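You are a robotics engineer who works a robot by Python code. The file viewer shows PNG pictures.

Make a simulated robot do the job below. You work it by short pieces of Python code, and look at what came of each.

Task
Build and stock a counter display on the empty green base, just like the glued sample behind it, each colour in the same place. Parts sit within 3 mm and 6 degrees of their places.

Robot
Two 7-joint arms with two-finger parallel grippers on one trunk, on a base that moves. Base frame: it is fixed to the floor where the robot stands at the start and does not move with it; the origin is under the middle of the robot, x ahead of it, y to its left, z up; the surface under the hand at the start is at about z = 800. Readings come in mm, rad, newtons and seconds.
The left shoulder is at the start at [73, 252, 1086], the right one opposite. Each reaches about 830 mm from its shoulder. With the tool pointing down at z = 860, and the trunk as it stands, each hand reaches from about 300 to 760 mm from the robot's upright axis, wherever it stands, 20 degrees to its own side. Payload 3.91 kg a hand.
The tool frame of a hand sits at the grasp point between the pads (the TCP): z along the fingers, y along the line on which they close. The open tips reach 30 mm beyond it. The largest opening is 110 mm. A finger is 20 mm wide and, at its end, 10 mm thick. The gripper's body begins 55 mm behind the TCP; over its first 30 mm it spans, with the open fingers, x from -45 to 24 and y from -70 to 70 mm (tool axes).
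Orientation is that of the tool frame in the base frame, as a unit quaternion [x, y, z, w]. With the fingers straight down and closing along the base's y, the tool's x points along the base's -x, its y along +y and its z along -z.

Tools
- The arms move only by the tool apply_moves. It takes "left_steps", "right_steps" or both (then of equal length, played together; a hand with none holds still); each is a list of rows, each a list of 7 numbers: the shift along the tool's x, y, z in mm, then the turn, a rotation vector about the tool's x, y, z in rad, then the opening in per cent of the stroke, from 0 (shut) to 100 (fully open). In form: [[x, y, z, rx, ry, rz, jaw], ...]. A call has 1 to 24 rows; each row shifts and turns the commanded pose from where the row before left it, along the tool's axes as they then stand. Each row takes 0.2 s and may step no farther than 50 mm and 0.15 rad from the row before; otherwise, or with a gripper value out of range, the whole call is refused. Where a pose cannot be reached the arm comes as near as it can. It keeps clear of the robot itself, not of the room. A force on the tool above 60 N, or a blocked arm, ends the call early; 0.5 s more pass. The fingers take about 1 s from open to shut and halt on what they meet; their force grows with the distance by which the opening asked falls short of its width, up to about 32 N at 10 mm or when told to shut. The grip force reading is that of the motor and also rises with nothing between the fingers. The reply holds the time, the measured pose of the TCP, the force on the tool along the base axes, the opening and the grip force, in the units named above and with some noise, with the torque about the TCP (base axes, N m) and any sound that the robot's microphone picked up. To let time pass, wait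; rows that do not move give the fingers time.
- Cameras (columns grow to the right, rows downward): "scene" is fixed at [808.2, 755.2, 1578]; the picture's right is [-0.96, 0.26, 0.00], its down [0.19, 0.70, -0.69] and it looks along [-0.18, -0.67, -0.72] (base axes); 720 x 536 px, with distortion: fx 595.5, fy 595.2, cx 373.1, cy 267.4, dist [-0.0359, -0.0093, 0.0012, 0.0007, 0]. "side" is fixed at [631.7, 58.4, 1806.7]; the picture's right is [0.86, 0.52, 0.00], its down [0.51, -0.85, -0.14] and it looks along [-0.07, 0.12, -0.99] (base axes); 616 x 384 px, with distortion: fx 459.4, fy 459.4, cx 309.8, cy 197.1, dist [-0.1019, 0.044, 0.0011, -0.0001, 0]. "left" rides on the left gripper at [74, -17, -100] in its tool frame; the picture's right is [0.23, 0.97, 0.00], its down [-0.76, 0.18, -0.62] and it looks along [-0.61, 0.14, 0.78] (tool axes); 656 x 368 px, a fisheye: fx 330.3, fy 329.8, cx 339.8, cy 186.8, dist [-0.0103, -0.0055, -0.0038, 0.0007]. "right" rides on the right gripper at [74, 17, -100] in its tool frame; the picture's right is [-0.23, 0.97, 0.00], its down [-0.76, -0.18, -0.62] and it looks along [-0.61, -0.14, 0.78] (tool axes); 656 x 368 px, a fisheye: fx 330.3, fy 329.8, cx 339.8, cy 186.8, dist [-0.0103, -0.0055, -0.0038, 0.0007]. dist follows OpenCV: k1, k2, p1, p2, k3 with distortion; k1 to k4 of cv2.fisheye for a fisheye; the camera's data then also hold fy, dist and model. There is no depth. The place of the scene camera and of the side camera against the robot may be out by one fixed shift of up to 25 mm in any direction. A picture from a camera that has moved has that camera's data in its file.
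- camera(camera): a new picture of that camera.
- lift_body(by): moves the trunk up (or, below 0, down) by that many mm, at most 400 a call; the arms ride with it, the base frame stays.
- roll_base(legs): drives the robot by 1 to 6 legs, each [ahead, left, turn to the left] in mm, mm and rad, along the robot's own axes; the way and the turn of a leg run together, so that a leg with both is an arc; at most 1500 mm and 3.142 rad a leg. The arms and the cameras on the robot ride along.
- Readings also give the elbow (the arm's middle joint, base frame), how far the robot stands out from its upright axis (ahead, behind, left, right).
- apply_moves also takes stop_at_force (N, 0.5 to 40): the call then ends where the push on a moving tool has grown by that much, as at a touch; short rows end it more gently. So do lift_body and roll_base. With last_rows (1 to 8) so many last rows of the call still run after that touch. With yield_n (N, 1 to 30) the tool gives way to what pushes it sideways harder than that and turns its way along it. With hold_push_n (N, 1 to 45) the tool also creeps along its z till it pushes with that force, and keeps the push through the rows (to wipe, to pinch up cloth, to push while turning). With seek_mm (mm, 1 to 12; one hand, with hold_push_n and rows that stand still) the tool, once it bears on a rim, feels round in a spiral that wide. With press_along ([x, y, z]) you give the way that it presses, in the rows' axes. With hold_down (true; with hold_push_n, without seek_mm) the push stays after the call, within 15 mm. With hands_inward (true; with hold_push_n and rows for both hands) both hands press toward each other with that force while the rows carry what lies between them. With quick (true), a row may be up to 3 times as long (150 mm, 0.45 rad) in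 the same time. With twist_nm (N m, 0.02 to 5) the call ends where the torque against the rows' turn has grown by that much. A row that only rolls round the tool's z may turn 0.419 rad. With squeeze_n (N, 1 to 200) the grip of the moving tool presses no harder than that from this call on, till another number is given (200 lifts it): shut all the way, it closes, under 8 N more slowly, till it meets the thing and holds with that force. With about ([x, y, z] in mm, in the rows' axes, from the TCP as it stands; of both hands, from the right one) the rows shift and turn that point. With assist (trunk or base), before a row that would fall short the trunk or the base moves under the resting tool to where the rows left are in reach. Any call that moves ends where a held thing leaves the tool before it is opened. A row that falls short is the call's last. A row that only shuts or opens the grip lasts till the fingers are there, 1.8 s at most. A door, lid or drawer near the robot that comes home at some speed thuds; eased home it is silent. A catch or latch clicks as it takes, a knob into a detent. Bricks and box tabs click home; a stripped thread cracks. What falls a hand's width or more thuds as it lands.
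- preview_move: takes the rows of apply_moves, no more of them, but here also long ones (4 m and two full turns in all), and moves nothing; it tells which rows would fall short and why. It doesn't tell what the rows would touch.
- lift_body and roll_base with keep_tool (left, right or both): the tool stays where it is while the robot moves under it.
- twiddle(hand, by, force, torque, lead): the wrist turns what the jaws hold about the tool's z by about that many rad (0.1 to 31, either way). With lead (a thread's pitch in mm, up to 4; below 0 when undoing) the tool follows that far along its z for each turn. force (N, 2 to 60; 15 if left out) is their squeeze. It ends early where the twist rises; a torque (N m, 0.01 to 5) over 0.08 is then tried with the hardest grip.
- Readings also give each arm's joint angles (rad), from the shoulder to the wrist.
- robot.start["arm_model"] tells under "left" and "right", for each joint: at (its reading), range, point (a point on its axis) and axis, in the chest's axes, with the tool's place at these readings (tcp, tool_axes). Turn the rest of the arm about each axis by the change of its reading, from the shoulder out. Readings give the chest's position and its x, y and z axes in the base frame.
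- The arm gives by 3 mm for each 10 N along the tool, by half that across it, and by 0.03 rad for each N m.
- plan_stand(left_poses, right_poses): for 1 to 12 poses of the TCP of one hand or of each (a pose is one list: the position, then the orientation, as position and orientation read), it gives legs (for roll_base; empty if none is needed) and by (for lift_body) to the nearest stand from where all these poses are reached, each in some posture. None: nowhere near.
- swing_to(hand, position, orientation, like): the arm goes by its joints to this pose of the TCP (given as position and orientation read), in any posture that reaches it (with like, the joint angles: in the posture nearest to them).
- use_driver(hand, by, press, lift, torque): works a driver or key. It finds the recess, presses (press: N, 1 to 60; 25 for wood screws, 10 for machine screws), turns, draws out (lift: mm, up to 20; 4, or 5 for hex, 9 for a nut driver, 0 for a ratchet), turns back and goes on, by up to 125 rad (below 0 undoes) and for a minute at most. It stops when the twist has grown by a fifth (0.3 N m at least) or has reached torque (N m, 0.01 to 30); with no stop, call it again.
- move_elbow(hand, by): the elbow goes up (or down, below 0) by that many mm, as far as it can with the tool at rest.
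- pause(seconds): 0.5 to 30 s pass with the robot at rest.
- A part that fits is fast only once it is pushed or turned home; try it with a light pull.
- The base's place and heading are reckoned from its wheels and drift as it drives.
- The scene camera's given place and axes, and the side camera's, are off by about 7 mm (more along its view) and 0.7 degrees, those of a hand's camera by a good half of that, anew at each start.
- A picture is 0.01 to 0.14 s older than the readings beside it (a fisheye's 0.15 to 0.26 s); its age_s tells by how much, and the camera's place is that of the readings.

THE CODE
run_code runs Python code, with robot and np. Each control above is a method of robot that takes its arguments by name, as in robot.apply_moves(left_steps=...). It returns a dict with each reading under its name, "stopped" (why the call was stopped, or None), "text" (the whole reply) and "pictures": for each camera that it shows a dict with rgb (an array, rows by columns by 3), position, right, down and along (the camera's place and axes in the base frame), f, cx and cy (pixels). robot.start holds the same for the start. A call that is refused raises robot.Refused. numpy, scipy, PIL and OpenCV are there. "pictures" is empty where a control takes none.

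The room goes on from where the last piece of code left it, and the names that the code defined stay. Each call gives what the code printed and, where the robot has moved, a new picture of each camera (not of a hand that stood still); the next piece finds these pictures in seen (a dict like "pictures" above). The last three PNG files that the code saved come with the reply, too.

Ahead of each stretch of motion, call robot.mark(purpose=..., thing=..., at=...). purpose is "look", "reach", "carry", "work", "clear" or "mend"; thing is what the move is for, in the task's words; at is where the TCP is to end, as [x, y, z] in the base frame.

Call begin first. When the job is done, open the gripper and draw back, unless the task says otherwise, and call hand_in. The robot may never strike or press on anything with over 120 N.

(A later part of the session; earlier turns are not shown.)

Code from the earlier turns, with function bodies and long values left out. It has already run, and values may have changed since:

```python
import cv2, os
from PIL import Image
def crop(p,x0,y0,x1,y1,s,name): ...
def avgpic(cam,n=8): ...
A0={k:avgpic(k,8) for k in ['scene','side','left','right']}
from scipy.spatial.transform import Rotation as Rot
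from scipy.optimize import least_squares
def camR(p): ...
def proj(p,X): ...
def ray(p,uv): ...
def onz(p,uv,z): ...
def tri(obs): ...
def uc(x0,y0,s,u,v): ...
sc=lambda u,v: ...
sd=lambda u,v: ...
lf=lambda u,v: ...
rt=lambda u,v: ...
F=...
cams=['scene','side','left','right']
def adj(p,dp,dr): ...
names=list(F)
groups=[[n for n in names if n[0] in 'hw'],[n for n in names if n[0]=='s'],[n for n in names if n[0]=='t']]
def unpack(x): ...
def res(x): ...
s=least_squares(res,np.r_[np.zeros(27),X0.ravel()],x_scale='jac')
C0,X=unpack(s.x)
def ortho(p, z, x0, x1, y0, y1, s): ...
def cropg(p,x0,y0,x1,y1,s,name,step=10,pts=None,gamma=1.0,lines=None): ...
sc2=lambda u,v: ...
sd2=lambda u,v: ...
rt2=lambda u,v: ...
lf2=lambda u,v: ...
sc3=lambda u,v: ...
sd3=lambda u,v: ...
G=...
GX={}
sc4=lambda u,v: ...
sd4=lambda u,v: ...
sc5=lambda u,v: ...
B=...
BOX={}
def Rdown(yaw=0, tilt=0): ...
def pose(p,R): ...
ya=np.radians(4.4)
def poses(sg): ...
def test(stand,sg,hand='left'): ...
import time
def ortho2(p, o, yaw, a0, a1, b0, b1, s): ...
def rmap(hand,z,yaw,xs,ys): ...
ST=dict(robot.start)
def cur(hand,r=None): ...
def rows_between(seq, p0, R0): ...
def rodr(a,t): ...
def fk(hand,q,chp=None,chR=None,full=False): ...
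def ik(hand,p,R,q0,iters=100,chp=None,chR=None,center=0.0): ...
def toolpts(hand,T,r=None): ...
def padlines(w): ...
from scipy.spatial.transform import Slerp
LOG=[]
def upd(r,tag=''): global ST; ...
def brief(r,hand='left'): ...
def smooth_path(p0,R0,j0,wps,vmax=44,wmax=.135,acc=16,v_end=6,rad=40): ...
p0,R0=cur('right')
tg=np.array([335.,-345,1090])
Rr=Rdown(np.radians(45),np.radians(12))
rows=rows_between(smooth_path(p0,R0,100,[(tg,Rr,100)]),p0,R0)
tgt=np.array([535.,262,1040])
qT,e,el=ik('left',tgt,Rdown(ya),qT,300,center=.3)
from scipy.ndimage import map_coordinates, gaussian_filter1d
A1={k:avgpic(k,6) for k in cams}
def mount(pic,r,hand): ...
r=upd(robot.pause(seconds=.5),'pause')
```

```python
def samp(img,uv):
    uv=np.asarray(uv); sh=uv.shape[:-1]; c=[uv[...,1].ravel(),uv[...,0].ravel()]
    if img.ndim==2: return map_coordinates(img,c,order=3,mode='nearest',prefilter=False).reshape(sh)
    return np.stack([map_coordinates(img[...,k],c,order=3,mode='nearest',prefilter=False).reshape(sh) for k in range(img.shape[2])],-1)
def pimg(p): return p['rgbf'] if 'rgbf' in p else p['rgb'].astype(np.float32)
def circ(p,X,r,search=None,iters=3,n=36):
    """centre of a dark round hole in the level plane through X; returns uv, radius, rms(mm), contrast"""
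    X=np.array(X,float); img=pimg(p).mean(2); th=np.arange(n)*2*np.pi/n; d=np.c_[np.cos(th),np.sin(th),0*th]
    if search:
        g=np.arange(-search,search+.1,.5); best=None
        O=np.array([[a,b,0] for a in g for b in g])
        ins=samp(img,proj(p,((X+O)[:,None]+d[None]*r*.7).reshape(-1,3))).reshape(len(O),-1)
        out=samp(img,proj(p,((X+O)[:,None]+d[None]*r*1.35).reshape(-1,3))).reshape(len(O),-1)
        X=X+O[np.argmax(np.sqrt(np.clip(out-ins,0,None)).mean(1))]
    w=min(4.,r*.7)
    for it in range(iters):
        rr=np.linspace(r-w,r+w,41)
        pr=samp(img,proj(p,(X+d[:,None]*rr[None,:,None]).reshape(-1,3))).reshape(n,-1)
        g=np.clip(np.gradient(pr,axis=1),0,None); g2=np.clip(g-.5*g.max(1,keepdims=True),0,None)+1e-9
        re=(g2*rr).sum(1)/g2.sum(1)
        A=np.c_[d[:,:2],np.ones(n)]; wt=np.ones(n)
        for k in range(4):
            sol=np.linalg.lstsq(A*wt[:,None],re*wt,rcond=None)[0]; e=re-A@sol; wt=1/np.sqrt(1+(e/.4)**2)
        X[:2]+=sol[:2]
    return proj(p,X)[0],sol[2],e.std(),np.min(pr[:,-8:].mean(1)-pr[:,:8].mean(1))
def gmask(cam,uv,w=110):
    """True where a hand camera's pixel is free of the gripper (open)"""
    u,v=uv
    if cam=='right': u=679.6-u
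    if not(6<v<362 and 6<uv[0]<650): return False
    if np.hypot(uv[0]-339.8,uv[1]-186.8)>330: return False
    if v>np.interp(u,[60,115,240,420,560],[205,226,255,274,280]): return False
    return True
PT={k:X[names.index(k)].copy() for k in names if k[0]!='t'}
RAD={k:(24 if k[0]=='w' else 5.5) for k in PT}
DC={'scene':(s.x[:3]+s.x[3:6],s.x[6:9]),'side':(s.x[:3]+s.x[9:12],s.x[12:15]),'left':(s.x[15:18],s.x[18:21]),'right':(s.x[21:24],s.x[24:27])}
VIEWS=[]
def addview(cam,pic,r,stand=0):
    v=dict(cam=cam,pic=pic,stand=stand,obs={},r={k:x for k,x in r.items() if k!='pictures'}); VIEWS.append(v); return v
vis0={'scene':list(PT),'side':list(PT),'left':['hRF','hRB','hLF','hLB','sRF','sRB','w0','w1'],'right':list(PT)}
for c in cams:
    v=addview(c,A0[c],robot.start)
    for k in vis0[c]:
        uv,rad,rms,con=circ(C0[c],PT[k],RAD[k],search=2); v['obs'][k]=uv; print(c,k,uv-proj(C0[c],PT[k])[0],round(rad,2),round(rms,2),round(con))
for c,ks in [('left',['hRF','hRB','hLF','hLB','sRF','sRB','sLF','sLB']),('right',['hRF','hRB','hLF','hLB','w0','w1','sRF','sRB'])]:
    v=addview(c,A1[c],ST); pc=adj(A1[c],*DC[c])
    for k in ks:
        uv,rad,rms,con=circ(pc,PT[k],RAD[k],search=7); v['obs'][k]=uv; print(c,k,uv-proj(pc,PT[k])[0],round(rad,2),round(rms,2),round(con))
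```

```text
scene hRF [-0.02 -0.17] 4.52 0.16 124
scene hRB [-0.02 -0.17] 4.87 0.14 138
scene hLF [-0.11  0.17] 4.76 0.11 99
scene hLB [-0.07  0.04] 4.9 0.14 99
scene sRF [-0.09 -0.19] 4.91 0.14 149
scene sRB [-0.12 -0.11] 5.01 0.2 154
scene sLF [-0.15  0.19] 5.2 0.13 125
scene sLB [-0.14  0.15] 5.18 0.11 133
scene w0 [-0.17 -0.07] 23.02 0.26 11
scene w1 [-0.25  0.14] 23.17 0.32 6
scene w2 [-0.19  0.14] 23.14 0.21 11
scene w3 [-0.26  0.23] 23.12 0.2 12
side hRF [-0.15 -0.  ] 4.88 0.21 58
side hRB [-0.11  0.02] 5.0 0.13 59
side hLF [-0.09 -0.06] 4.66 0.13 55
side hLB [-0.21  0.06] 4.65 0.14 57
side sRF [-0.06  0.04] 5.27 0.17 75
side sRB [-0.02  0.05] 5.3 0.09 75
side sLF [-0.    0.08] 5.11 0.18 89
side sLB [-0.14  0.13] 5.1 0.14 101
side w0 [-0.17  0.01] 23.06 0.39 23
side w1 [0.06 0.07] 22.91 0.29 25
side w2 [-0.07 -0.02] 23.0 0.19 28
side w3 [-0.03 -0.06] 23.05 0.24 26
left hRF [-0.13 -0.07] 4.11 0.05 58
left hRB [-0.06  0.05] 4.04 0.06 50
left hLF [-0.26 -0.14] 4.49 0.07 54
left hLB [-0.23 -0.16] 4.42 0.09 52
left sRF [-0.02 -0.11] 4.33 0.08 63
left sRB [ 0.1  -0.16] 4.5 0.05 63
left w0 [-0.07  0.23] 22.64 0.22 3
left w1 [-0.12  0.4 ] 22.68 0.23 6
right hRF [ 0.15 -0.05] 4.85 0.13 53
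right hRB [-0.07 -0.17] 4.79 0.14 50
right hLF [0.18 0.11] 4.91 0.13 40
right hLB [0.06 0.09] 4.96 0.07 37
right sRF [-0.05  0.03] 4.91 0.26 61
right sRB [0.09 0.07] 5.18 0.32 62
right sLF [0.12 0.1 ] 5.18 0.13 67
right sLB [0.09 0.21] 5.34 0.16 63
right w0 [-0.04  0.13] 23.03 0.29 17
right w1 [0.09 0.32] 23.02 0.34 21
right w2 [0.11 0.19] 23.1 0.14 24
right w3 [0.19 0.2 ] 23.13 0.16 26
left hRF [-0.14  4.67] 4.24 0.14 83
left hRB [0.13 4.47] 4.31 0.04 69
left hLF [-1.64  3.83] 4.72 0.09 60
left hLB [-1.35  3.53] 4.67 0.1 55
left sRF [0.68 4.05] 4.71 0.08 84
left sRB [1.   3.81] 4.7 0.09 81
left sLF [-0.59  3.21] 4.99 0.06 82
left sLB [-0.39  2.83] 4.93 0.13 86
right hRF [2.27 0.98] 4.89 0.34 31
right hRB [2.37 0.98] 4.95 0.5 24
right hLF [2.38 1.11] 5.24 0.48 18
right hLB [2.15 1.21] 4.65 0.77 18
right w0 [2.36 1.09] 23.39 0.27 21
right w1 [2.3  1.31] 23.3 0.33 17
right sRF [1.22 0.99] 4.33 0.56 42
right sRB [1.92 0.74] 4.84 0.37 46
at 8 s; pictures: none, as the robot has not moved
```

```python
MR={h:Rot.from_rotvec(np.radians(v)).as_matrix() for h,v in [('left',[-32.54,-25.78,73.85]),('right',[-27.45,-34.52,98.74])]} # cam->tool
MP={'left':np.array([74.,-17,-100]),'right':np.array([74.,17,-100])}
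FING={'left':[((1,-1),uc(90,85,4,521,72)),((-1,-1),uc(90,85,4,520,228)),((1,1),uc(420,135,4,833-640,74)),((-1,1),uc(420,135,4,770-640,193))],
      'right':[((1,-1),uc(120,135,4,426,90)),((-1,-1),uc(120,135,4,486,208)),((1,1),uc(430,85,4,768-640,100)),((-1,1),uc(430,85,4,771-640,252))]}
def setpose(pic,pos,Rc):
    q=dict(pic); q['position']=pos; q['right'],q['down'],q['along']=Rc.T; return q
def toolpose(v,mode):
    h=v['cam']
    if mode=='tcp': return cur(h,v['r'])
    if mode=='fk':
        return fk(h,v['r'][h+'_joint angles'],v['r']['chest position'],np.array(v['r']['chest axes']).T)
    R=camR(v['pic']).T@MR[h].T; return v['pic']['position']-R@MP[h],R
def handcam(pic,h,p,R,e):
    return setpose(pic,p+R@(MP[h]+e[:3]),R@Rot.from_rotvec(e[3:6]).as_matrix()@MR[h])
pn=list(PT)
def bundle(mode,fing=True,pv=(0.01,1e-5),verbose=True):
    hv=[v for v in VIEWS if v['cam'] in MP]; TP=[toolpose(v,mode) for v in hv]
    n0=3+24+2; n1=n0+6*len(hv)
    def un(x):
        cs=[]; j=0
        for v in VIEWS:
            i=cams.index(v['cam']); e=x[3+6*i:9+6*i]
            if i<2: cs.append(adj(v['pic'],e[:3]+x[:3],e[3:]))
            else:
                p,R=TP[j]; d=x[n0+6*j:n0+6*j+6]; j+=1
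                cs.append(handcam(v['pic'],v['cam'],p+d[:3],Rot.from_rotvec(d[3:]).as_matrix()@R,e))
        return cs,x[n1:].reshape(-1,3)
    def f(x,parts=False):
        cs,XX=un(x); r=[x[:3]/14,[(x[27])/.7,x[28]/1.]]
        for i in range(4): r+=[x[3+6*i:6+6*i]/(5 if i<2 else 2.5),x[6+6*i:9+6*i]/(.008 if i<2 else .005)]
        for j in range(len(hv)): r+=[x[n0+6*j:n0+6*j+3]/pv[0],x[n0+6*j+3:n0+6*j+6]/pv[1]]
        o=[]
        for v,c in zip(VIEWS,cs):
            ks=list(v['obs']); e=proj(c,XX[[pn.index(k) for k in ks]])-np.array([v['obs'][k] for k in ks]); o.append(e)
            r.append((e/np.array([.25 if k[0]=='w' else .12 for k in ks])[:,None]).ravel())
        for h in MP:
            i=cams.index(h); c=handcam(A0[h],h,np.zeros(3),np.eye(3),x[3+6*i:9+6*i])
            e=np.array([proj(c,[sx*(10+x[27]),sy*55,30+x[28]])[0]-uv for (sx,sy),uv in FING[h]]); o.append(e)
            if fing: r.append(e.ravel()/.6)
        for g in groups[:2]:
            z=XX[[pn.index(n) for n in g],2]; r.append((z-z.mean())/.1)
        return o if parts else np.concatenate(r)
    s_=least_squares(f,np.r_[np.zeros(n1),np.array([PT[k] for k in pn]).ravel()],x_scale='jac')
    x=s_.x; cs,XX=un(x)
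    print('==',mode,'cost',round(s_.cost,1),'shift',x[:3],'finger',x[27:29])
    for i,c in enumerate(cams): print(c,x[3+6*i:6+6*i],np.degrees(x[6+6*i:9+6*i]))
    if pv[0]>.1:
        for j,v in enumerate(hv): print(' view',v['cam'],x[n0+6*j:n0+6*j+3],np.degrees(x[n0+6*j+3:n0+6*j+6]))
    print('rms',[round(float(np.sqrt((e**2).mean())),2) for e in f(x,True)],'hRF',XX[0],'span',np.linalg.norm(XX[0]-XX[2]).round(2),np.linalg.norm(XX[0]-XX[1]).round(2))
    return x,cs,XX
for m in ['cam','tcp','fk']:
    bundle(m,False); bundle(m,True)
```

```text
== cam cost 176.3 shift [-12.22  31.85  18.36] finger [ 0. -0.]
scene [-1.92  6.13  1.97] [ 0.48 -0.4   1.31]
side [ 0.36 -2.06  0.37] [ 0.05 -0.42  1.39]
left [17.33  7.08  3.84] [-0.28 -0.92 -0.69]
right [11.5   1.84 -4.58] [ 0.35  0.41 -1.28]
rms [0.06, 0.08, 0.28, 0.14, 0.21, 0.23, 25.78, 7.86] hRF [551.29 -56.4  821.22] span 253.58 34.5
== cam cost 1148.6 shift [ 8.02 10.97 14.76] finger [-0.2  -7.39]
scene [2.07 0.16 6.12] [ 0.73 -0.12  0.07]
side [-1.04  1.24 -4.24] [0.62 0.17 0.24]
left [ 4.82 -3.46 -0.73] [-0.52 -1.35  0.22]
right [ 2.8  -0.28 -4.16] [-0.05  0.03 -0.15]
rms [0.12, 0.18, 0.73, 0.37, 0.72, 0.46, 4.88, 2.02] hRF [558.22 -59.6  832.73] span 248.25 33.84
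== tcp cost 138.8 shift [-9.52 20.55 12.84] finger [-0. -0.]
scene [-1.42  3.22  2.45] [ 0.46 -0.41  1.17]
side [ 0.2  -0.6  -0.81] [ 0.15 -0.47  1.24]
left [11.34 -2.22  5.52] [-0.23 -0.94 -0.52]
right [ 8.5 -2.6 -2.5] [ 0.41  0.29 -1.02]
rms [0.07, 0.09, 0.32, 0.09, 0.22, 0.18, 13.85, 4.99] hRF [554.71 -62.98 822.8 ] span 251.41 34.22
== tcp cost 546.8 shift [ 8.24 13.7  11.08] finger [-0.28 -3.03]
scene [3.37 1.59 4.11] [ 0.63 -0.08  0.17]
side [-2.32  0.16 -2.7 ] [0.46 0.05 0.3 ]
left [ 2.19 -3.48  5.14] [-0.47 -1.08  0.23]
right [ 3.41  0.25 -0.54] [ 0.18  0.22 -0.06]
rms [0.1, 0.15, 0.54, 0.22, 0.53, 0.3, 3.12, 1.21] hRF [559.02 -61.75 824.48] span 249.77 34.05
== fk cost 68.9 shift [-0.05 19.64 11.95] finger [0. 0.]
scene [1.77 2.96 0.93] [ 0.37 -0.19  0.59]
side [-1.77 -0.45  0.6 ] [ 0.15 -0.18  0.64]
left [ 3.67 -1.7   4.17] [-0.18 -0.38 -0.05]
right [ 6.34 -1.86 -2.6 ] [ 0.28  0.51 -0.53]
rms [0.04, 0.06, 0.22, 0.07, 0.15, 0.16, 6.09, 3.91] hRF [555.59 -63.45 822.5 ] span 251.88 34.22
== fk cost 163.4 shift [ 7.91 15.52  7.95] finger [-0.43 -2.11]
scene [3.92 1.76 1.83] [ 0.45 -0.07  0.11]
side [-2.91  0.22 -0.82] [0.31 0.03 0.19]
left [-0.85 -2.63  6.83] [-0.28 -0.5   0.31]
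right [2.76 0.05 0.36] [ 0.22  0.57 -0.05]
rms [0.06, 0.08, 0.29, 0.13, 0.28, 0.2, 1.48, 0.75] hRF [557.93 -62.69 821.24] span 250.69 34.08
at 8 s; pictures: none, as the robot has not moved
```

```python
for v in VIEWS:
    if v['cam'] in MP:
        pt,Rt=toolpose(v,'tcp')
        for m in['cam','fk']:
            p,R=toolpose(v,m); print(v['cam'],m,pt,p-pt,np.degrees(Rot.from_matrix(R@Rt.T).as_rotvec()))
x,cs,XX=bundle('tcp',True,(1.5,.005))
x,cs,XX=bundle('fk',True,(1.5,.005))
print(robot.start['text'])
```

```text
left cam [ 467.7  376.3 1125.6] [-0.33  0.82  0.48] [-0.08 -0.    0.01]
left fk [ 467.7  376.3 1125.6] [0.44 1.97 0.73] [ 0.01 -0.1  -0.1 ]
right cam [ 424.9  -78.5 1133.8] [-0.45  0.67  0.12] [ 0.06  0.13 -0.1 ]
right fk [ 424.9  -78.5 1133.8] [0.49 0.01 0.67] [-0.04  0.04 -0.04]
left cam [ 535.   262.  1040.5] [ 1.7  -0.51  0.04] [0.07 0.01 0.  ]
left fk [ 535.   262.  1040.5] [-0.6   0.06  0.11] [ 0.1  -0.01 -0.18]
right cam [ 334.9 -346.  1090.6] [0.9  1.03 0.91] [ 0.04 -0.14  0.03]
right fk [ 334.9 -346.  1090.6] [-0.77  0.08 -0.38] [ 0.11 -0.02 -0.07]
== tcp cost 41.4 shift [ 4.95 14.13  3.43] finger [-0.53 -1.53]
scene [2.99 0.79 0.57] [ 0.31 -0.1   0.18]
side [-2.36  1.01 -0.13] [ 0.3  -0.01  0.22]
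left [-2.91 -1.85  7.93] [-0.09 -0.11  0.38]
right [ 2.76 -0.37  1.88] [ 0.21  0.42 -0.15]
 view left [0.07 0.58 0.72] [ 0.03 -0.11  0.1 ]
 view right [ 0.33 -0.04  0.78] [-0.08  0.27 -0.06]
 view left [-0.87 -0.9   0.2 ] [ 0.1   0.06 -0.32]
 view right [ 0.41  0.2  -1.73] [0.05 0.05 0.04]
rms [0.03, 0.06, 0.06, 0.06, 0.03, 0.14, 0.63, 0.57] hRF [556.78 -63.3  821.09] span 250.12 33.92
== fk cost 39.8 shift [ 5.82 15.2   4.42] finger [-0.54 -1.52]
scene [3.34 1.16 0.36] [ 0.3  -0.1   0.13]
side [-2.6   0.78  0.2 ] [0.27 0.01 0.17]
left [-3.03 -1.84  7.9 ] [-0.07 -0.06  0.36]
right [ 2.75 -0.38  1.84] [ 0.21  0.44 -0.15]
 view left [-0.11 -0.26  0.4 ] [ 0.03 -0.04  0.11]
 view right [-0.3   0.24  0.58] [-0.03  0.25 -0.08]
 view left [-0.14 -0.18  0.39] [ 0.03  0.03 -0.22]
 view right [ 0.48  0.03 -1.42] [-0.03  0.04  0.05]
rms [0.04, 0.06, 0.06, 0.06, 0.03, 0.14, 0.63, 0.57] hRF [556.75 -63.04 820.8 ] span 250.55 33.98
time: 0.0
left_position: [467.7, 376.3, 1125.6]
left_orientation: [-0.001, 1.0, 0.0, 0.0]
left_wrist_force: [0.3, 0.7, -0.7]
left_moment: [0.01, 0.0, 0.01]
left_grip_width: 110.1
left_grasp_force: 0.0
left_joint angles: [0.086, 2.227, 0.719, 1.676, 2.168, -1.653, 0.506]
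left_elbow: [187.5, 504.3, 1270.1]
right_position: [424.9, -78.5, 1133.8]
right_orientation: [0.0, 1.0, 0.0, 0.0]
right_wrist_force: [0.4, 0.3, 0.0]
right_moment: [0.02, 0.01, -0.03]
right_grip_width: 110.1
right_grasp_force: 0.0
right_joint angles: [2.379, 0.379, -1.161, 1.742, -1.201, 2.011, -1.641]
right_elbow: [379.5, -351.7, 1184.7]
trunk travel left (down, up): [-350.0, 164.0]
robot x, y, heading: [1.2, -0.9, 0.003]
stands out: [518.0, 306.0, 583.0, 420.0]
chest position: [56.5, 0.5, 1097.0]
chest axes: [[0.8595, 0.0, -0.5112], [0.0, 1.0, 0.0], [0.5112, 0.0, 0.8595]]
at 8 s; pictures: none, as the robot has not moved
```

```python
robot.mark(purpose='reach',thing='post',at=[700,262,1040])
r=upd(robot.roll_base(legs=[[165,0,0]]),'roll1'); print(r['text'])
```

```text
time: 10.3
left_position: [698.4, 261.4, 1039.6]
left_orientation: [-0.038, 0.999, -0.002, -0.001]
left_wrist_force: [-0.9, -0.1, -0.2]
left_moment: [0.0, -0.02, -0.02]
left_grip_width: 110.1
left_grasp_force: 0.0
left_joint angles: [2.388, 0.796, -1.534, 1.623, 1.784, -1.792, 0.934]
left_elbow: [482.0, 470.2, 1155.2]
right_position: [495.2, -346.9, 1089.4]
right_orientation: [-0.381, 0.919, 0.039, 0.096]
right_wrist_force: [-0.2, -1.0, -0.2]
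right_moment: [0.0, 0.0, -0.01]
right_grip_width: 110.1
right_grasp_force: 0.2
right_joint angles: [2.398, 1.435, -1.147, 2.272, -1.08, 1.859, -2.96]
right_elbow: [298.1, -577.3, 1114.0]
trunk travel left (down, up): [-348.0, 166.0]
robot x, y, heading: [161.9, -3.5, -0.005]
stands out: [588.0, 306.0, 538.0, 648.0]
chest position: [217.8, -1.0, 1095.2]
chest axes: [[0.8582, -0.0014, -0.5133], [0.0017, 1.0, 0.0], [0.5132, -0.0008, 0.8582]]
at 10 s; pictures: scene, right, left, side
```

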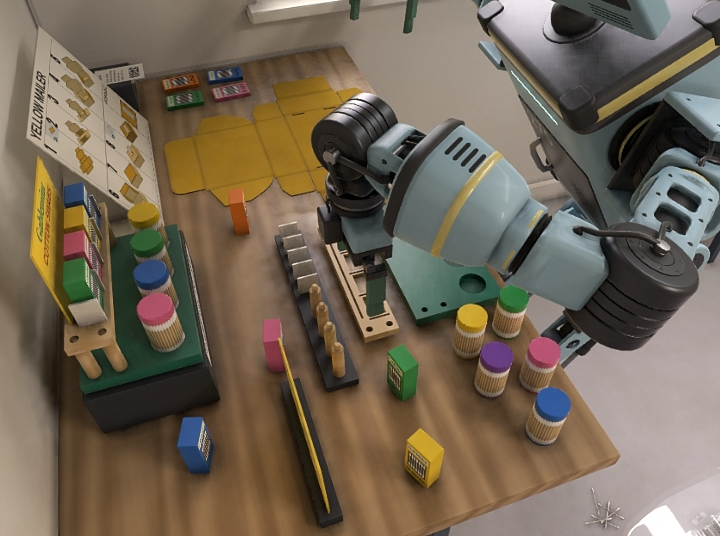

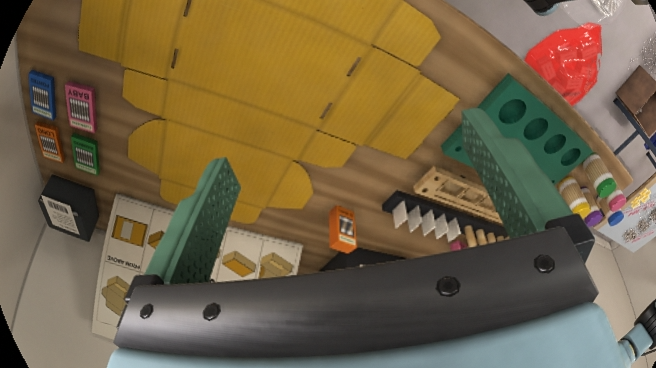

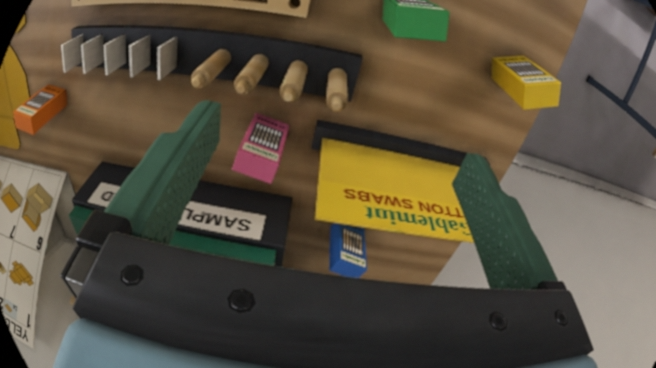

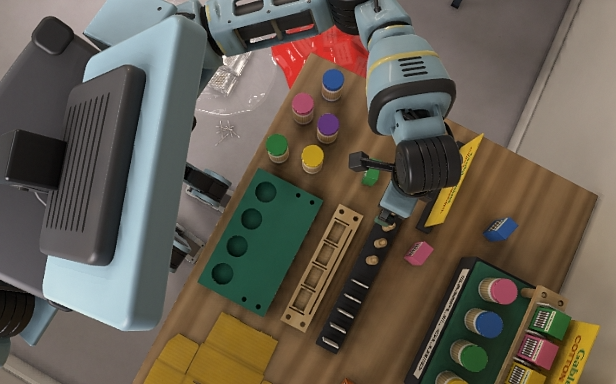

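```python
A2={k:avgpic(k,6) for k in cams}; ST2=ST
x,cs,XX=bundle('tcp',True,(1.5,.005))
lib=r'''
PAR={};PRI={}
def par(name,val,sig=None):
    PAR[name]=np.array(val,float).ravel()
    if sig is not None: PRI[name]=(PAR[name].copy(),np.broadcast_to(np.array(sig,float),PAR[name].shape).copy())
    return name
def pose6(v): return v[:3],Rot.from_rotvec([v[3],v[4],0]).as_matrix()@Rot.from_euler('z',v[5]).as_matrix()
def to6(p,R):
    z=R[:,2]; ax=np.cross([0,0,1.],z); n=np.linalg.norm(ax); rv=ax*(np.arcsin(min(n,1))/n if n>1e-9 else 1)
    Rz=Rot.from_rotvec(rv).as_matrix().T@R; return np.r_[p,rv[:2],np.arctan2(Rz[1,0],Rz[0,0])]
def line(a,b,n,m=.08):
    a=np.array(a,float);b=np.array(b,float);t=np.linspace(m,1-m,n)[:,None]
    return a+(b-a)*t,np.tile((b-a)/np.linalg.norm(b-a),(n,1))
def ring(c,r,n):
    th=np.arange(n)*2*np.pi/n; d=np.c_[np.cos(th),np.sin(th),0*th]
    return np.array(c,float)+d*r,np.c_[-d[:,1],d[:,0],0*th]
def boxedges(sx,sy,h,nx,ny,nz,cl,crease=.5):
    # top at z=0, bottom at -h.  -> list of (P,T,weight,kind)
    out=[]; top=cl[2]>0
    for s in(1,-1):
        fx=s*cl[0]>sx/2; fy=s*cl[1]>sy/2
        out.append((*line([s*sx/2,-sy/2,0],[s*sx/2,sy/2,0],ny),(crease if(fx and top) else 1.) if(top or fx) else 0,0))
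        out.append((*line([-sx/2,s*sy/2,0],[sx/2,s*sy/2,0],nx,.15),(crease if(fy and top) else 1.) if(top or fy) else 0,0))
        if nz:
            for t in(1,-1):
                fy=t*cl[1]>sy/2
                out.append((*line([s*sx/2,t*sy/2,0],[s*sx/2,t*sy/2,-h],nz),1. if fx!=fy else(crease*.5 if fx else 0),0))
    return out
def cylsil(r,z0,z1,n,cl,w=1.):
    d=np.hypot(cl[0],cl[1]); a=np.arctan2(cl[1],cl[0]); b=np.arccos(min(r/max(d,1e-6),.999))
    return [(*line([r*np.cos(a+s*b),r*np.sin(a+s*b),z0],[r*np.cos(a+s*b),r*np.sin(a+s*b),z1],n),w if d>1.5*r else 0,0) for s in(1,-1)]
def farring(r,z,n,cl,wf=1.,wn=.3):
    P,T=ring([0,0,z],r,n); d=np.hypot(cl[0],cl[1]); near=(P[:,:2]@cl[:2])/r>r
    return (P,T,np.where(near,wn,wf),0)
class Obj:
    def __init__(s,name,kind,pose,sig=(5,5,3,.01,.01,.1),dim=None):
        s.name=name;s.kind=kind;s.dim=dim or kind;s.keys=[par(name,pose,sig),'D'+s.dim]
    def frame(s): return pose6(PAR[s.name])
    def curves(s,cp):
        p,R=s.frame(); cl=R.T@(cp-p); D=PAR['D'+s.dim]; k=s.kind; o=[]
        if k=='base':   # origin: middle of the four holes, top face
            o=[(P+[D[2],0,0],T,w,kk) for P,T,w,kk in boxedges(D[0],D[1],20,12,20,0,cl-[D[2],0,0])]
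            for a in(1,-1):
                for b in(1,-1): o.append((*ring([a*17,b*125,0],D[3],12),1.,1))
            for i in range(4): o.append((*ring([D[4],(i-1.5)*D[5],0],D[6],20),.6,0))
        if k=='shelf':
            o=boxedges(D[0],D[1],16,5,24,0,cl)
            for a in(1,-1):
                for b in(1,-1): o.append((*ring([a*17,b*125,0],D[2],12),1.,1))
            for i in range(5): o.append((*line([D[3]-15,(i-2)*D[4],0],[D[3]+15,(i-2)*D[4],0],6),1.,2))
            o.append((*line([D[5],-100,0],[D[5],100,0],24),1.,2))
        if k in('block','box','plate'):
            n=lambda L,st:int(np.clip(L/st,2,24))
            o=boxedges(D[0],D[1],D[2],n(D[0],4 if k!='block' else 8),n(D[1],4 if k!='block' else 10),0 if(k=='block' and D[2]<30) else 8,cl,.4 if k!='plate' else 0)
            if k=='plate':
                o=[(P,T,(0 if(abs(T[0,2])<.5 and np.linalg.norm(P[-1]-P[0])<5) else w),kk) for P,T,w,kk in o]
        if k=='post':   # origin: upper shoulder
            o=cylsil(D[0],-2,-D[1],12,cl)+cylsil(D[2],1,D[3]-2,3,cl,.4)
            P,T=ring([0,0,-D[1]],D[0],16); o.append((P,T,np.where((P[:,:2]@cl[:2])/D[0]>D[0]+.3*np.hypot(*cl[:2]),.4,0),0))
            P,T=ring([0,0,0],D[0],16); o.append((P,T,np.where((P[:,:2]@cl[:2])/D[0]<D[0],.4,0),0))
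        if k=='tub':    # origin: lid top
            o=[farring(D[0],0,28,cl,1.,.2)]+cylsil(D[0],-1,-D[1],3,cl)+cylsil(D[2],-D[1]-2,-D[3]+4,8,cl,.5)
            P,T=ring([0,0,-D[1]],D[0],28); o.append((P,T,np.where((P[:,:2]@cl[:2])/D[0]>D[0]+.2*np.hypot(*cl[:2]),1.,0),0))
        P=np.concatenate([a[0] for a in o]);T=np.concatenate([a[1] for a in o])
        W=np.concatenate([np.broadcast_to(a[2],len(a[0])) for a in o]).astype(float);K=np.concatenate([np.full(len(a[0]),a[3]) for a in o])
        return P@R.T+p,T@R.T,W,K
    def prims(s):
        p,R=s.frame(); D=PAR['D'+s.dim]; k=s.kind
        if k=='base': return [('b',p+R@[D[2],0,-10],R,np.array([D[0],D[1],20])/2)]
        if k=='shelf': return [('b',p+R@[0,0,-8],R,np.array([D[0],D[1],16])/2)]
        if k in('block','box','plate'): return [('b',p+R@[0,0,-D[2]/2],R,D[:3]/2)]
        if k=='post': return [('c',p,R,(D[0],-D[1],0)),('c',p,R,(D[2],0,D[3]))]
        if k=='tub': return [('c',p,R,(D[0],-D[3],0))]
def hit(pr,cp,P,grow=0.):
    k,c,R,h=pr; o=R.T@(cp-c); d=(P-cp)@R; L=np.linalg.norm(d,axis=1); d=np.where(np.abs(d)<1e-9,1e-9,d)
    if k=='b':
        h=np.maximum(h+grow,.05); t1=(-h-o)/d;t2=(h-o)/d; ta=np.minimum(t1,t2).max(1);tb=np.maximum(t1,t2).min(1)
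    else:
        r=h[0]+grow; a=d[:,0]**2+d[:,1]**2;b=o[0]*d[:,0]+o[1]*d[:,1];cc=o[0]**2+o[1]**2-r*r; q=b*b-a*cc; sq=np.sqrt(np.clip(q,0,None))
        t1=(h[1]-grow-o[2])/d[:,2];t2=(h[2]+grow-o[2])/d[:,2]
        ta=np.maximum((-b-sq)/a,np.minimum(t1,t2));tb=np.where(q>0,np.minimum((-b+sq)/a,np.maximum(t1,t2)),-1)
    return (ta<tb)&(tb>0)&(ta<1-(max(grow,0)*3+1.)/L)
def capsule(a,b,r):
    z=(b-a)/np.linalg.norm(b-a); x=np.cross(z,[.3,.5,.8]);x/=np.linalg.norm(x)
    return('c',a,np.c_[x,np.cross(z,x),z],(r,-r*.7,np.linalg.norm(b-a)+r*.7))
def fingerprims(p,R,w):
    o=[]
    for s_ in(1,-1):
        o+=[('b',p+R@[0,s_*(w/2+5),13],R,np.array([10.5,5.5,17.])),('b',p+R@[3,s_*(w/2+7),-28],R,np.array([14,7.5,30.])),('b',p+R@[3,s_*(w/2+8),-52],R,np.array([18,11,12.]))]
    return o
class View:
    def __init__(s,name,cam,pic,r,objs,stand=0,sig=(1.5,.005)):
        s.name=name;s.c=cam;s.pic=pic;s.r={k:v for k,v in r.items() if k!='pictures'};s.objs=list(objs);s.stand=stand;s.meas={}
        s.keys=['C'+cam]
        if cam in MP: s.keys+=[par('V'+name,np.zeros(6),[sig[0]]*3+[sig[1]]*3),'S%d'%stand]; s.tp=cur(cam,r)
        s.lin=(pimg(pic)/255.)**GAM
    def tool(s,hand=None):
        p,R=s.tp if hand is None else cur(hand,s.r)
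        p,R=towor(p,R,s.stand)
        if hand is None: d=PAR['V'+s.name]; p=p+d[:3];R=Rot.from_rotvec(d[3:]).as_matrix()@R
        return p,R
    def cam(s):
        e=PAR['C'+s.c]
        return handcam(s.pic,s.c,*s.tool(),e) if s.c in MP else adj(s.pic,e[:3],e[3:])
    def robprims(s):
        if s.c in MP: return fingerprims(*s.tool(),s.r[s.c+'_grip_width'])
        o=[]
        for h in MP:
            p,R=s.tool(h); pts=fk(h,s.r[h+'_joint angles'],s.r['chest position'],np.array(s.r['chest axes']).T,True)[2]
            o+=fingerprims(p,R,s.r[h+'_grip_width'])+[('b',p+R@[-8,0,-100],R,np.array([42,72,47.])),capsule(pts[5],pts[6],58),capsule(pts[3],pts[5],80),capsule(pts[1],pts[3],70),capsule(p+R@MP[h],p+R@(MP[h]+[5,0,-20]),26)]
        return o
def towor(p,R,stand):
    e=PAR['S%d'%stand]; Rz=Rot.from_euler('z',e[3]).as_matrix(); c=np.array([600,100,0.]); return Rz@(p-c)+c+e[:3],Rz@R
def free(cam,uv):
    u,v=uv.T; ok=(u>5)&(v>4)
    if cam in MP:
        uu=679.6-u if cam=='right' else u
        return ok&(u<650)&(np.hypot(u-339.8,v-186.8)<335)&(v<np.interp(uu,[60,115,240,420,560],[205,226,255,274,280]))
    return ok&(u<(714 if cam=='scene' else 610))&(v<(531 if cam=='scene' else 379))
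def measure(v,rng=3.,only=None,thr=.02):
    c=v.cam(); cp=c['position']; rp=v.robprims(); pr=[(o,q) for o in v.objs for q in o.prims()]
    for o in v.objs:
        if only is not None and o not in only: continue
        v.meas.pop(o.name,None)
        P,T,W,K=o.curves(cp); ok=(W>0)&((P-cp)@c['along']>10)
        uv=proj(c,P); ok&=free(v.c,uv); px=np.linalg.norm(P-cp,axis=1).mean()/c['f']
        if not ok.any(): continue
        for q in rp: ok&=~hit(q,cp,P,2.)
        for oo,q in pr: ok&=~hit(q,cp,P,-.6 if oo is o else 1.5*px)
        t=proj(c,P+T*.5)-uv; tl=np.linalg.norm(t,axis=1); ok&=tl>.15*.5/px
        i=np.where(ok)[0]
        if len(i)<4: continue
        t=t[i]/tl[i,None]; n=np.c_[-t[:,1],t[:,0]]; ss=np.arange(-rng-3,rng+3.01,.25)
        pf=np.mean([samp(v.lin,uv[i,None]+n[:,None]*ss[None,:,None]+t[:,None]*a) for a in(-.8,0,.8)],0)
        mean=np.maximum(pf.mean((1,2)),.01)[:,None]
        g=np.linalg.norm(np.gradient(pf,.25,axis=1),axis=2)/mean**.6
        lum=pf.mean(2); wd=np.clip(3.2/px/2,1.,4)*4*.6
        g2=np.clip(gaussian_filter1d(lum,wd,axis=1,order=2),0,None)*wd*wd/mean**.6
        g=np.where((K[i]==2)[:,None],g2,g)
        sc_=g*np.exp(-.5*(ss/(rng*.7))**2)*(np.abs(ss)<=rng); j=sc_.argmax(1); off=np.zeros(len(i)); st=np.zeros(len(i))
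        for a in range(len(i)):
            b=j[a];G=g[a]
            while 0<b<len(ss)-1 and max(G[b-1],G[b+1])>G[b]: b+=1 if G[b+1]>G[b-1] else -1
            if abs(ss[b])>rng: continue
            l=b;h=b;th=.6*G[b]
            while l>0 and G[l-1]>th and G[l-1]<=G[l]: l-=1
            while h<len(ss)-1 and G[h+1]>th and G[h+1]<=G[h]: h+=1
            ww=G[l:h+1]-th+1e-12; off[a]=(ww*ss[l:h+1]).sum()/ww.sum(); st[a]=G[b]
        k=st>thr
        if k.sum()>=4: v.meas[o.name]=(o,i[k],uv[i[k]]+n[k]*off[k,None],n[k],W[i[k]]*np.clip(st[k]/(5*thr),.3,1))
def resid(v,m,c=None):
    o,i,uv,n,w=m; c=c or v.cam(); return ((proj(c,o.curves(c['position'])[0][i])-uv)*n).sum(1)
EXTRA=[]
def solve(views,free_,iters=4,sig=.35,only=None,cov=False):
    free_=list(dict.fromkeys(free_)); ix={};N=0
    for k in free_: ix[k]=np.arange(N,N+len(PAR[k]));N+=len(PAR[k])
    for it in range(iters):
        Hh=np.eye(N)*1e-9;b=np.zeros(N)
        def add(fn,keys,wfn):
            r0=fn(None); ks=[k for k in keys if k in ix]
            if not ks: return
            J=[]
            for k in ks:
                for a in range(len(PAR[k])):
                    old=PAR[k][a];PAR[k][a]+=1e-4;J.append((fn(k)-r0)/1e-4);PAR[k][a]=old
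            J=np.array(J).T;w=wfn(r0);I=np.concatenate([ix[k] for k in ks])
            Hh[np.ix_(I,I)]+=J.T@(J*w[:,None]);b[I]+=J.T@(w*r0)
        for v in views:
            c0=v.cam()
            for m in v.meas.values():
                if only is not None and m[0] not in only: continue
                P0=m[0].curves(c0['position'])[0][m[1]]
                def fn(k):
                    if k is None: return((proj(c0,P0)-m[2])*m[3]).sum(1)
                    if k in v.keys and k not in m[0].keys: return((proj(v.cam(),P0)-m[2])*m[3]).sum(1)
                    return resid(v,m,c0 if k not in v.keys else None)
                add(fn,list(dict.fromkeys(v.keys+m[0].keys)),lambda r:(m[4]/sig)**2/(1+(r/(sig*1.3))**2)/3)
        for fn,keys in EXTRA: add(lambda k:fn(),keys,lambda r:np.ones(len(r)))
        for k in free_:
            if k in PRI: mu,sg=PRI[k];Hh[ix[k],ix[k]]+=1/sg**2;b[ix[k]]+=(PAR[k]-mu)/sg**2
        dx=-np.linalg.solve(Hh,b)
        for k in free_: PAR[k]+=dx[ix[k]]
    if cov:
        Cv=np.sqrt(np.diag(np.linalg.inv(Hh))); return {k:Cv[ix[k]] for k in free_}
def fit(views,free_,rngs=(4,2.5,1.5),only=None):
    for rg in rngs:
        for v in views: measure(v,rg,only)
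        cv_=solve(views,free_,3,sig=max(.35,rg/4),only=only,cov=True)
    return cv_
def rep(v):
    return {k:(len(m[1]),round(float(np.median(np.abs(resid(v,m)))),2)) for k,m in v.meas.items()}
def show(v,box,s,name=None,gamma=.8,pts=None):
    c=v.cam(); im=cropg(c,*box,s,None,gamma=gamma,pts=pts); T=lambda uv:np.round(((uv-box[:2]+.5)*s-.5)).astype(int)
    for m in v.meas.values():
        for a,b in zip(T(proj(c,m[0].curves(c['position'])[0][m[1]])),T(m[2])):
            cv2.line(im,tuple(map(int,a)),tuple(map(int,b)),(255,0,0),1); cv2.circle(im,tuple(map(int,a)),1,(0,255,255),-1)
    if name: Image.fromarray(im).save(name)
    return im
def p6(k): v=PAR[k]; return np.r_[v[:3],np.degrees(v[3:])]
'''
GAM=2.0
exec(lib)
off=XX[:4].mean(0)-X[:4].mean(0); print(off)
par('Cscene',np.r_[x[:3]+x[3:6],x[6:9]],[10]*3+[.01]*3);par('Cside',np.r_[x[:3]+x[9:12],x[12:15]],[10]*3+[.01]*3)
par('Cleft',x[15:21],[2]*3+[.005]*3);par('Cright',x[21:27],[2]*3+[.005]*3)
par('S0',np.zeros(4),1e-4);par('S1',np.zeros(4),[5,5,1,.01])
CN={'scene':cs[0],'side':cs[1],'left':cs[2],'right':cs[3]}
for k,v in {**G,**B,**F}.items():
    o=[(CN[c],uv) for c,uv in zip(cams,v) if uv is not None]
    if len(o)>1: GX[k]=tri(o)[0]
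mean=lambda *ks:np.mean([GX[k] for k in ks],0)
par('Dbase',[158,278,-58,5.3,-49,66,23.2],[2,2,2,.5,1,.3,.5]);par('Dshelf',[58,276,5.4,-6.8,53,20],[1,1,.5,1,.3,1])
par('Drack',[49,347,12],2);par('Dholder',[29,218,13],2);par('Dpost',[10,60,5,11],[.5,2,.5,1]);par('Ddiv',[35,3,40],[1,.5,.01]);par('Dsign',[3,200,121],[.5,1,.01])
par('Dbox',[25.5,42,77],[1,1,.01]);par('Dtub',[23.3,14,22.5,80],[1,3,1,.01])
O={}
def mk(name,kind,p,yaw,dim=None,sig=(5,5,3,.01,.01,.1)): O[name]=Obj(name,kind,[*p,0,0,yaw],sig,dim); return O[name]
flat=(5,5,3,1e-4,1e-4,.1)
mk('base','base',XX[:4].mean(0),ya,sig=(.3,.3,.3,1e-4,1e-4,.001));mk('shelf','shelf',XX[4:8].mean(0),ya,sig=flat)
mk('rack','block',mean('rackLF','rackLB','rackRF','rackRB'),ya,'rack',flat)
mk('holder','block',mean('holdLF','holdRB'),ya,'holder',flat)
for i in range(4): mk('post%d'%i,'post',GX['post%dtip'%i]-[0,0,10.5],0,sig=(5,5,3,.002,.002,1e-4))
for i in range(5): mk('div%d'%i,'plate',mean('d%dF'%i,'d%dB'%i),ya,'div',(5,5,3,.03,.005,.02))
mk('sign','plate',mean('signTL','signTR'),ya,'sign',(5,5,3,.005,.03,.02))
for c in 'gypb': mk('box'+c,'box',mean(*[c+'_'+k for k in['RF','LF','LB','RB']]),BOX[c][1],sig=flat)
for c in 'YGVPB': mk('tub'+c,'tub',GX['tub'+c],0,sig=(5,5,3,1e-4,1e-4,1e-4))
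ALL=list(O.values())
V={}
for c in cams: V[c+'0']=View(c+'0',c,A0[c],robot.start,ALL)
V['left1']=View('left1','left',A1['left'],VIEWS[4]['r'],ALL); V['right1']=View('right1','right',A1['right'],VIEWS[5]['r'],ALL)
for j,k in enumerate(['left0','right0','left1','right1']): PAR['V'+k][:]=x[29+6*j:35+6*j]
V['left2']=View('left2','left',A2['left'],ST2,ALL,1)
t=time.time()
vs=[V[k] for k in['scene0','side0','left0','right0','left1']]
fit(vs,[o.name for o in ALL]+[k for k in PAR if k[0]=='D'],(3,2,1.5))
print(time.time()-t)
for k in PAR:
    if k[0]=='D': print(k,PAR[k])
for o in ALL: print(o.name,p6(o.name))
for v in vs: print(v.name,rep(v))
show(V['left1'],(40,0,480,280),3,'a.png');show(V['scene0'],(170,190,580,536),3,'b.png');
```

```text
== tcp cost 41.4 shift [ 4.95 14.13  3.43] finger [-0.53 -1.53]
scene [2.99 0.79 0.57] [ 0.31 -0.1   0.18]
side [-2.36  1.01 -0.13] [ 0.3  -0.01  0.22]
left [-2.91 -1.85  7.93] [-0.09 -0.11  0.38]
right [ 2.76 -0.37  1.88] [ 0.21  0.42 -0.15]
 view left [0.07 0.58 0.72] [ 0.03 -0.11  0.1 ]
 view right [ 0.33 -0.04  0.78] [-0.08  0.27 -0.06]
 view left [-0.87 -0.9   0.2 ] [ 0.1   0.06 -0.32]
 view right [ 0.41  0.2  -1.73] [0.05 0.05 0.04]
rms [0.03, 0.06, 0.06, 0.06, 0.03, 0.14, 0.63, 0.57] hRF [556.78 -63.3  821.09] span 250.12 33.92
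[ 1.3  -2.76 -6.2 ]
10.26954460144043
Dbase [156.82 280.48 -57.51   5.13 -48.86  66.01  23.13]
Dshelf [ 58.04 276.06   5.35  -6.8   53.1   20.01]
Drack [ 50.34 350.49  12.  ]
Dholder [ 29.65 220.54  13.  ]
Dpost [ 8.86 59.68  4.9  11.  ]
Ddiv [34.45  2.73 40.  ]
Dsign [  2.86 199.6  121.  ]
Dbox [25.34 41.55 77.  ]
Dtub [22.48 14.01 22.52 80.  ]
base [564.31  62.66 821.06  -0.     0.     4.36]
shelf [663.29  80.9  824.82  -0.     0.     4.34]
rack [746.24 112.2  813.47   0.     0.     4.39]
holder [801.33 372.   815.91   0.    -0.     4.25]
post0 [743.78 146.83 874.1   -0.01  -0.01  -0.  ]
post1 [740.66 186.8  874.15  -0.01  -0.    -0.  ]
post2 [737.45 226.71 874.08  -0.02  -0.     0.  ]
post3 [734.27 266.71 874.28  -0.01  -0.     0.  ]
div0 [757.94 -43.95 848.43  -0.06   0.04   4.53]
div1 [754.58  -9.61 852.38  -0.14   0.01   4.02]
div2 [752.39  24.12 852.16   0.21  -0.01   4.37]
div3 [750.14  58.06 852.19   0.71   0.     4.39]
div4 [747.66  92.18 852.17   0.21  -0.01   4.61]
sign [805.63 372.21 936.73  -0.11   1.7    4.28]
boxg [648.09 308.72 878.91  -0.    -0.    16.32]
boxy [659.91 443.81 878.58  -0.    -0.    28.63]
boxp [820.93 210.36 878.04  -0.    -0.    -8.05]
boxb [948.85 346.99 877.44   0.     0.   -14.25]
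tubY [525.62 265.21 882.28   0.     0.    -0.  ]
tubG [449.37 246.76 882.69  -0.     0.     0.  ]
tubV [518.24 340.85 882.42  -0.     0.     0.  ]
tubP [448.74 351.56 882.71  -0.    -0.    -0.  ]
tubB [475.5  432.46 882.63  -0.    -0.    -0.  ]
scene0 {'base': (115, 0.15), 'shelf': (160, 0.06), 'rack': (45, 0.17), 'holder': (49, 0.12), 'post0': (29, 0.24), 'post1': (30, 0.16), 'post2': (30, 0.2), 'post3': (39, 0.15), 'div0': (19, 0.15), 'div1': (18, 0.12), 'div2': (20, 0.08), 'div3': (22, 0.09), 'div4': (20, 0.11), 'sign': (40, 0.07), 'boxg': (56, 0.18), 'boxy': (56, 0.11), 'boxp': (42, 0.16), 'boxb': (56, 0.22), 'tubY': (61, 0.37), 'tubG': (61, 0.23), 'tubV': (62, 0.2), 'tubP': (61, 0.32), 'tubB': (62, 0.18)}
side0 {'base': (95, 0.12), 'shelf': (160, 0.05), 'rack': (34, 0.54), 'holder': (26, 1.23), 'post0': (14, 0.1), 'post1': (43, 0.21), 'post2': (41, 0.17), 'post3': (44, 0.32), 'div0': (21, 0.28), 'div1': (16, 0.09), 'div2': (13, 0.07), 'div3': (8, 0.04), 'div4': (8, 0.18), 'sign': (40, 0.08), 'boxg': (56, 0.19), 'boxy': (56, 0.26), 'boxp': (54, 0.24), 'boxb': (55, 0.15), 'tubY': (61, 0.13), 'tubG': (62, 0.25), 'tubV': (60, 0.25), 'tubP': (59, 0.15), 'tubB': (41, 0.24)}
left0 {'base': (84, 0.1), 'shelf': (83, 0.07), 'rack': (11, 0.15), 'holder': (15, 0.44), 'post2': (20, 0.19), 'post3': (38, 0.12), 'div0': (5, 0.35), 'div1': (5, 0.19), 'sign': (12, 0.11), 'boxg': (52, 0.28), 'boxy': (51, 0.23), 'boxp': (36, 0.18), 'tubY': (61, 0.19), 'tubG': (25, 0.36), 'tubV': (58, 0.31), 'tubP': (17, 0.24), 'tubB': (57, 0.23)}
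right0 {'base': (95, 0.13), 'shelf': (74, 0.07), 'rack': (23, 0.1), 'holder': (4, 0.22), 'div0': (24, 0.17), 'div1': (24, 0.12), 'div2': (24, 0.13), 'div3': (24, 0.1), 'div4': (16, 0.14), 'sign': (5, 0.04), 'boxg': (46, 0.26), 'boxy': (35, 0.16), 'tubY': (62, 0.13), 'tubG': (61, 0.2), 'tubV': (57, 0.29), 'tubP': (37, 0.2)}
left1 {'base': (57, 0.09), 'shelf': (114, 0.06), 'rack': (24, 0.09), 'holder': (21, 0.45), 'post0': (18, 0.17), 'post1': (38, 0.1), 'post2': (39, 0.13), 'post3': (40, 0.12), 'div0': (8, 0.14), 'div1': (8, 0.1), 'sign': (6, 0.06), 'boxg': (34, 0.2), 'boxy': (24, 0.24), 'boxp': (18, 0.12), 'tubY': (55, 0.34), 'tubV': (59, 0.28), 'tubP': (25, 0.22), 'tubB': (58, 0.17)}
at 10 s; pictures: a.png, b.png
```

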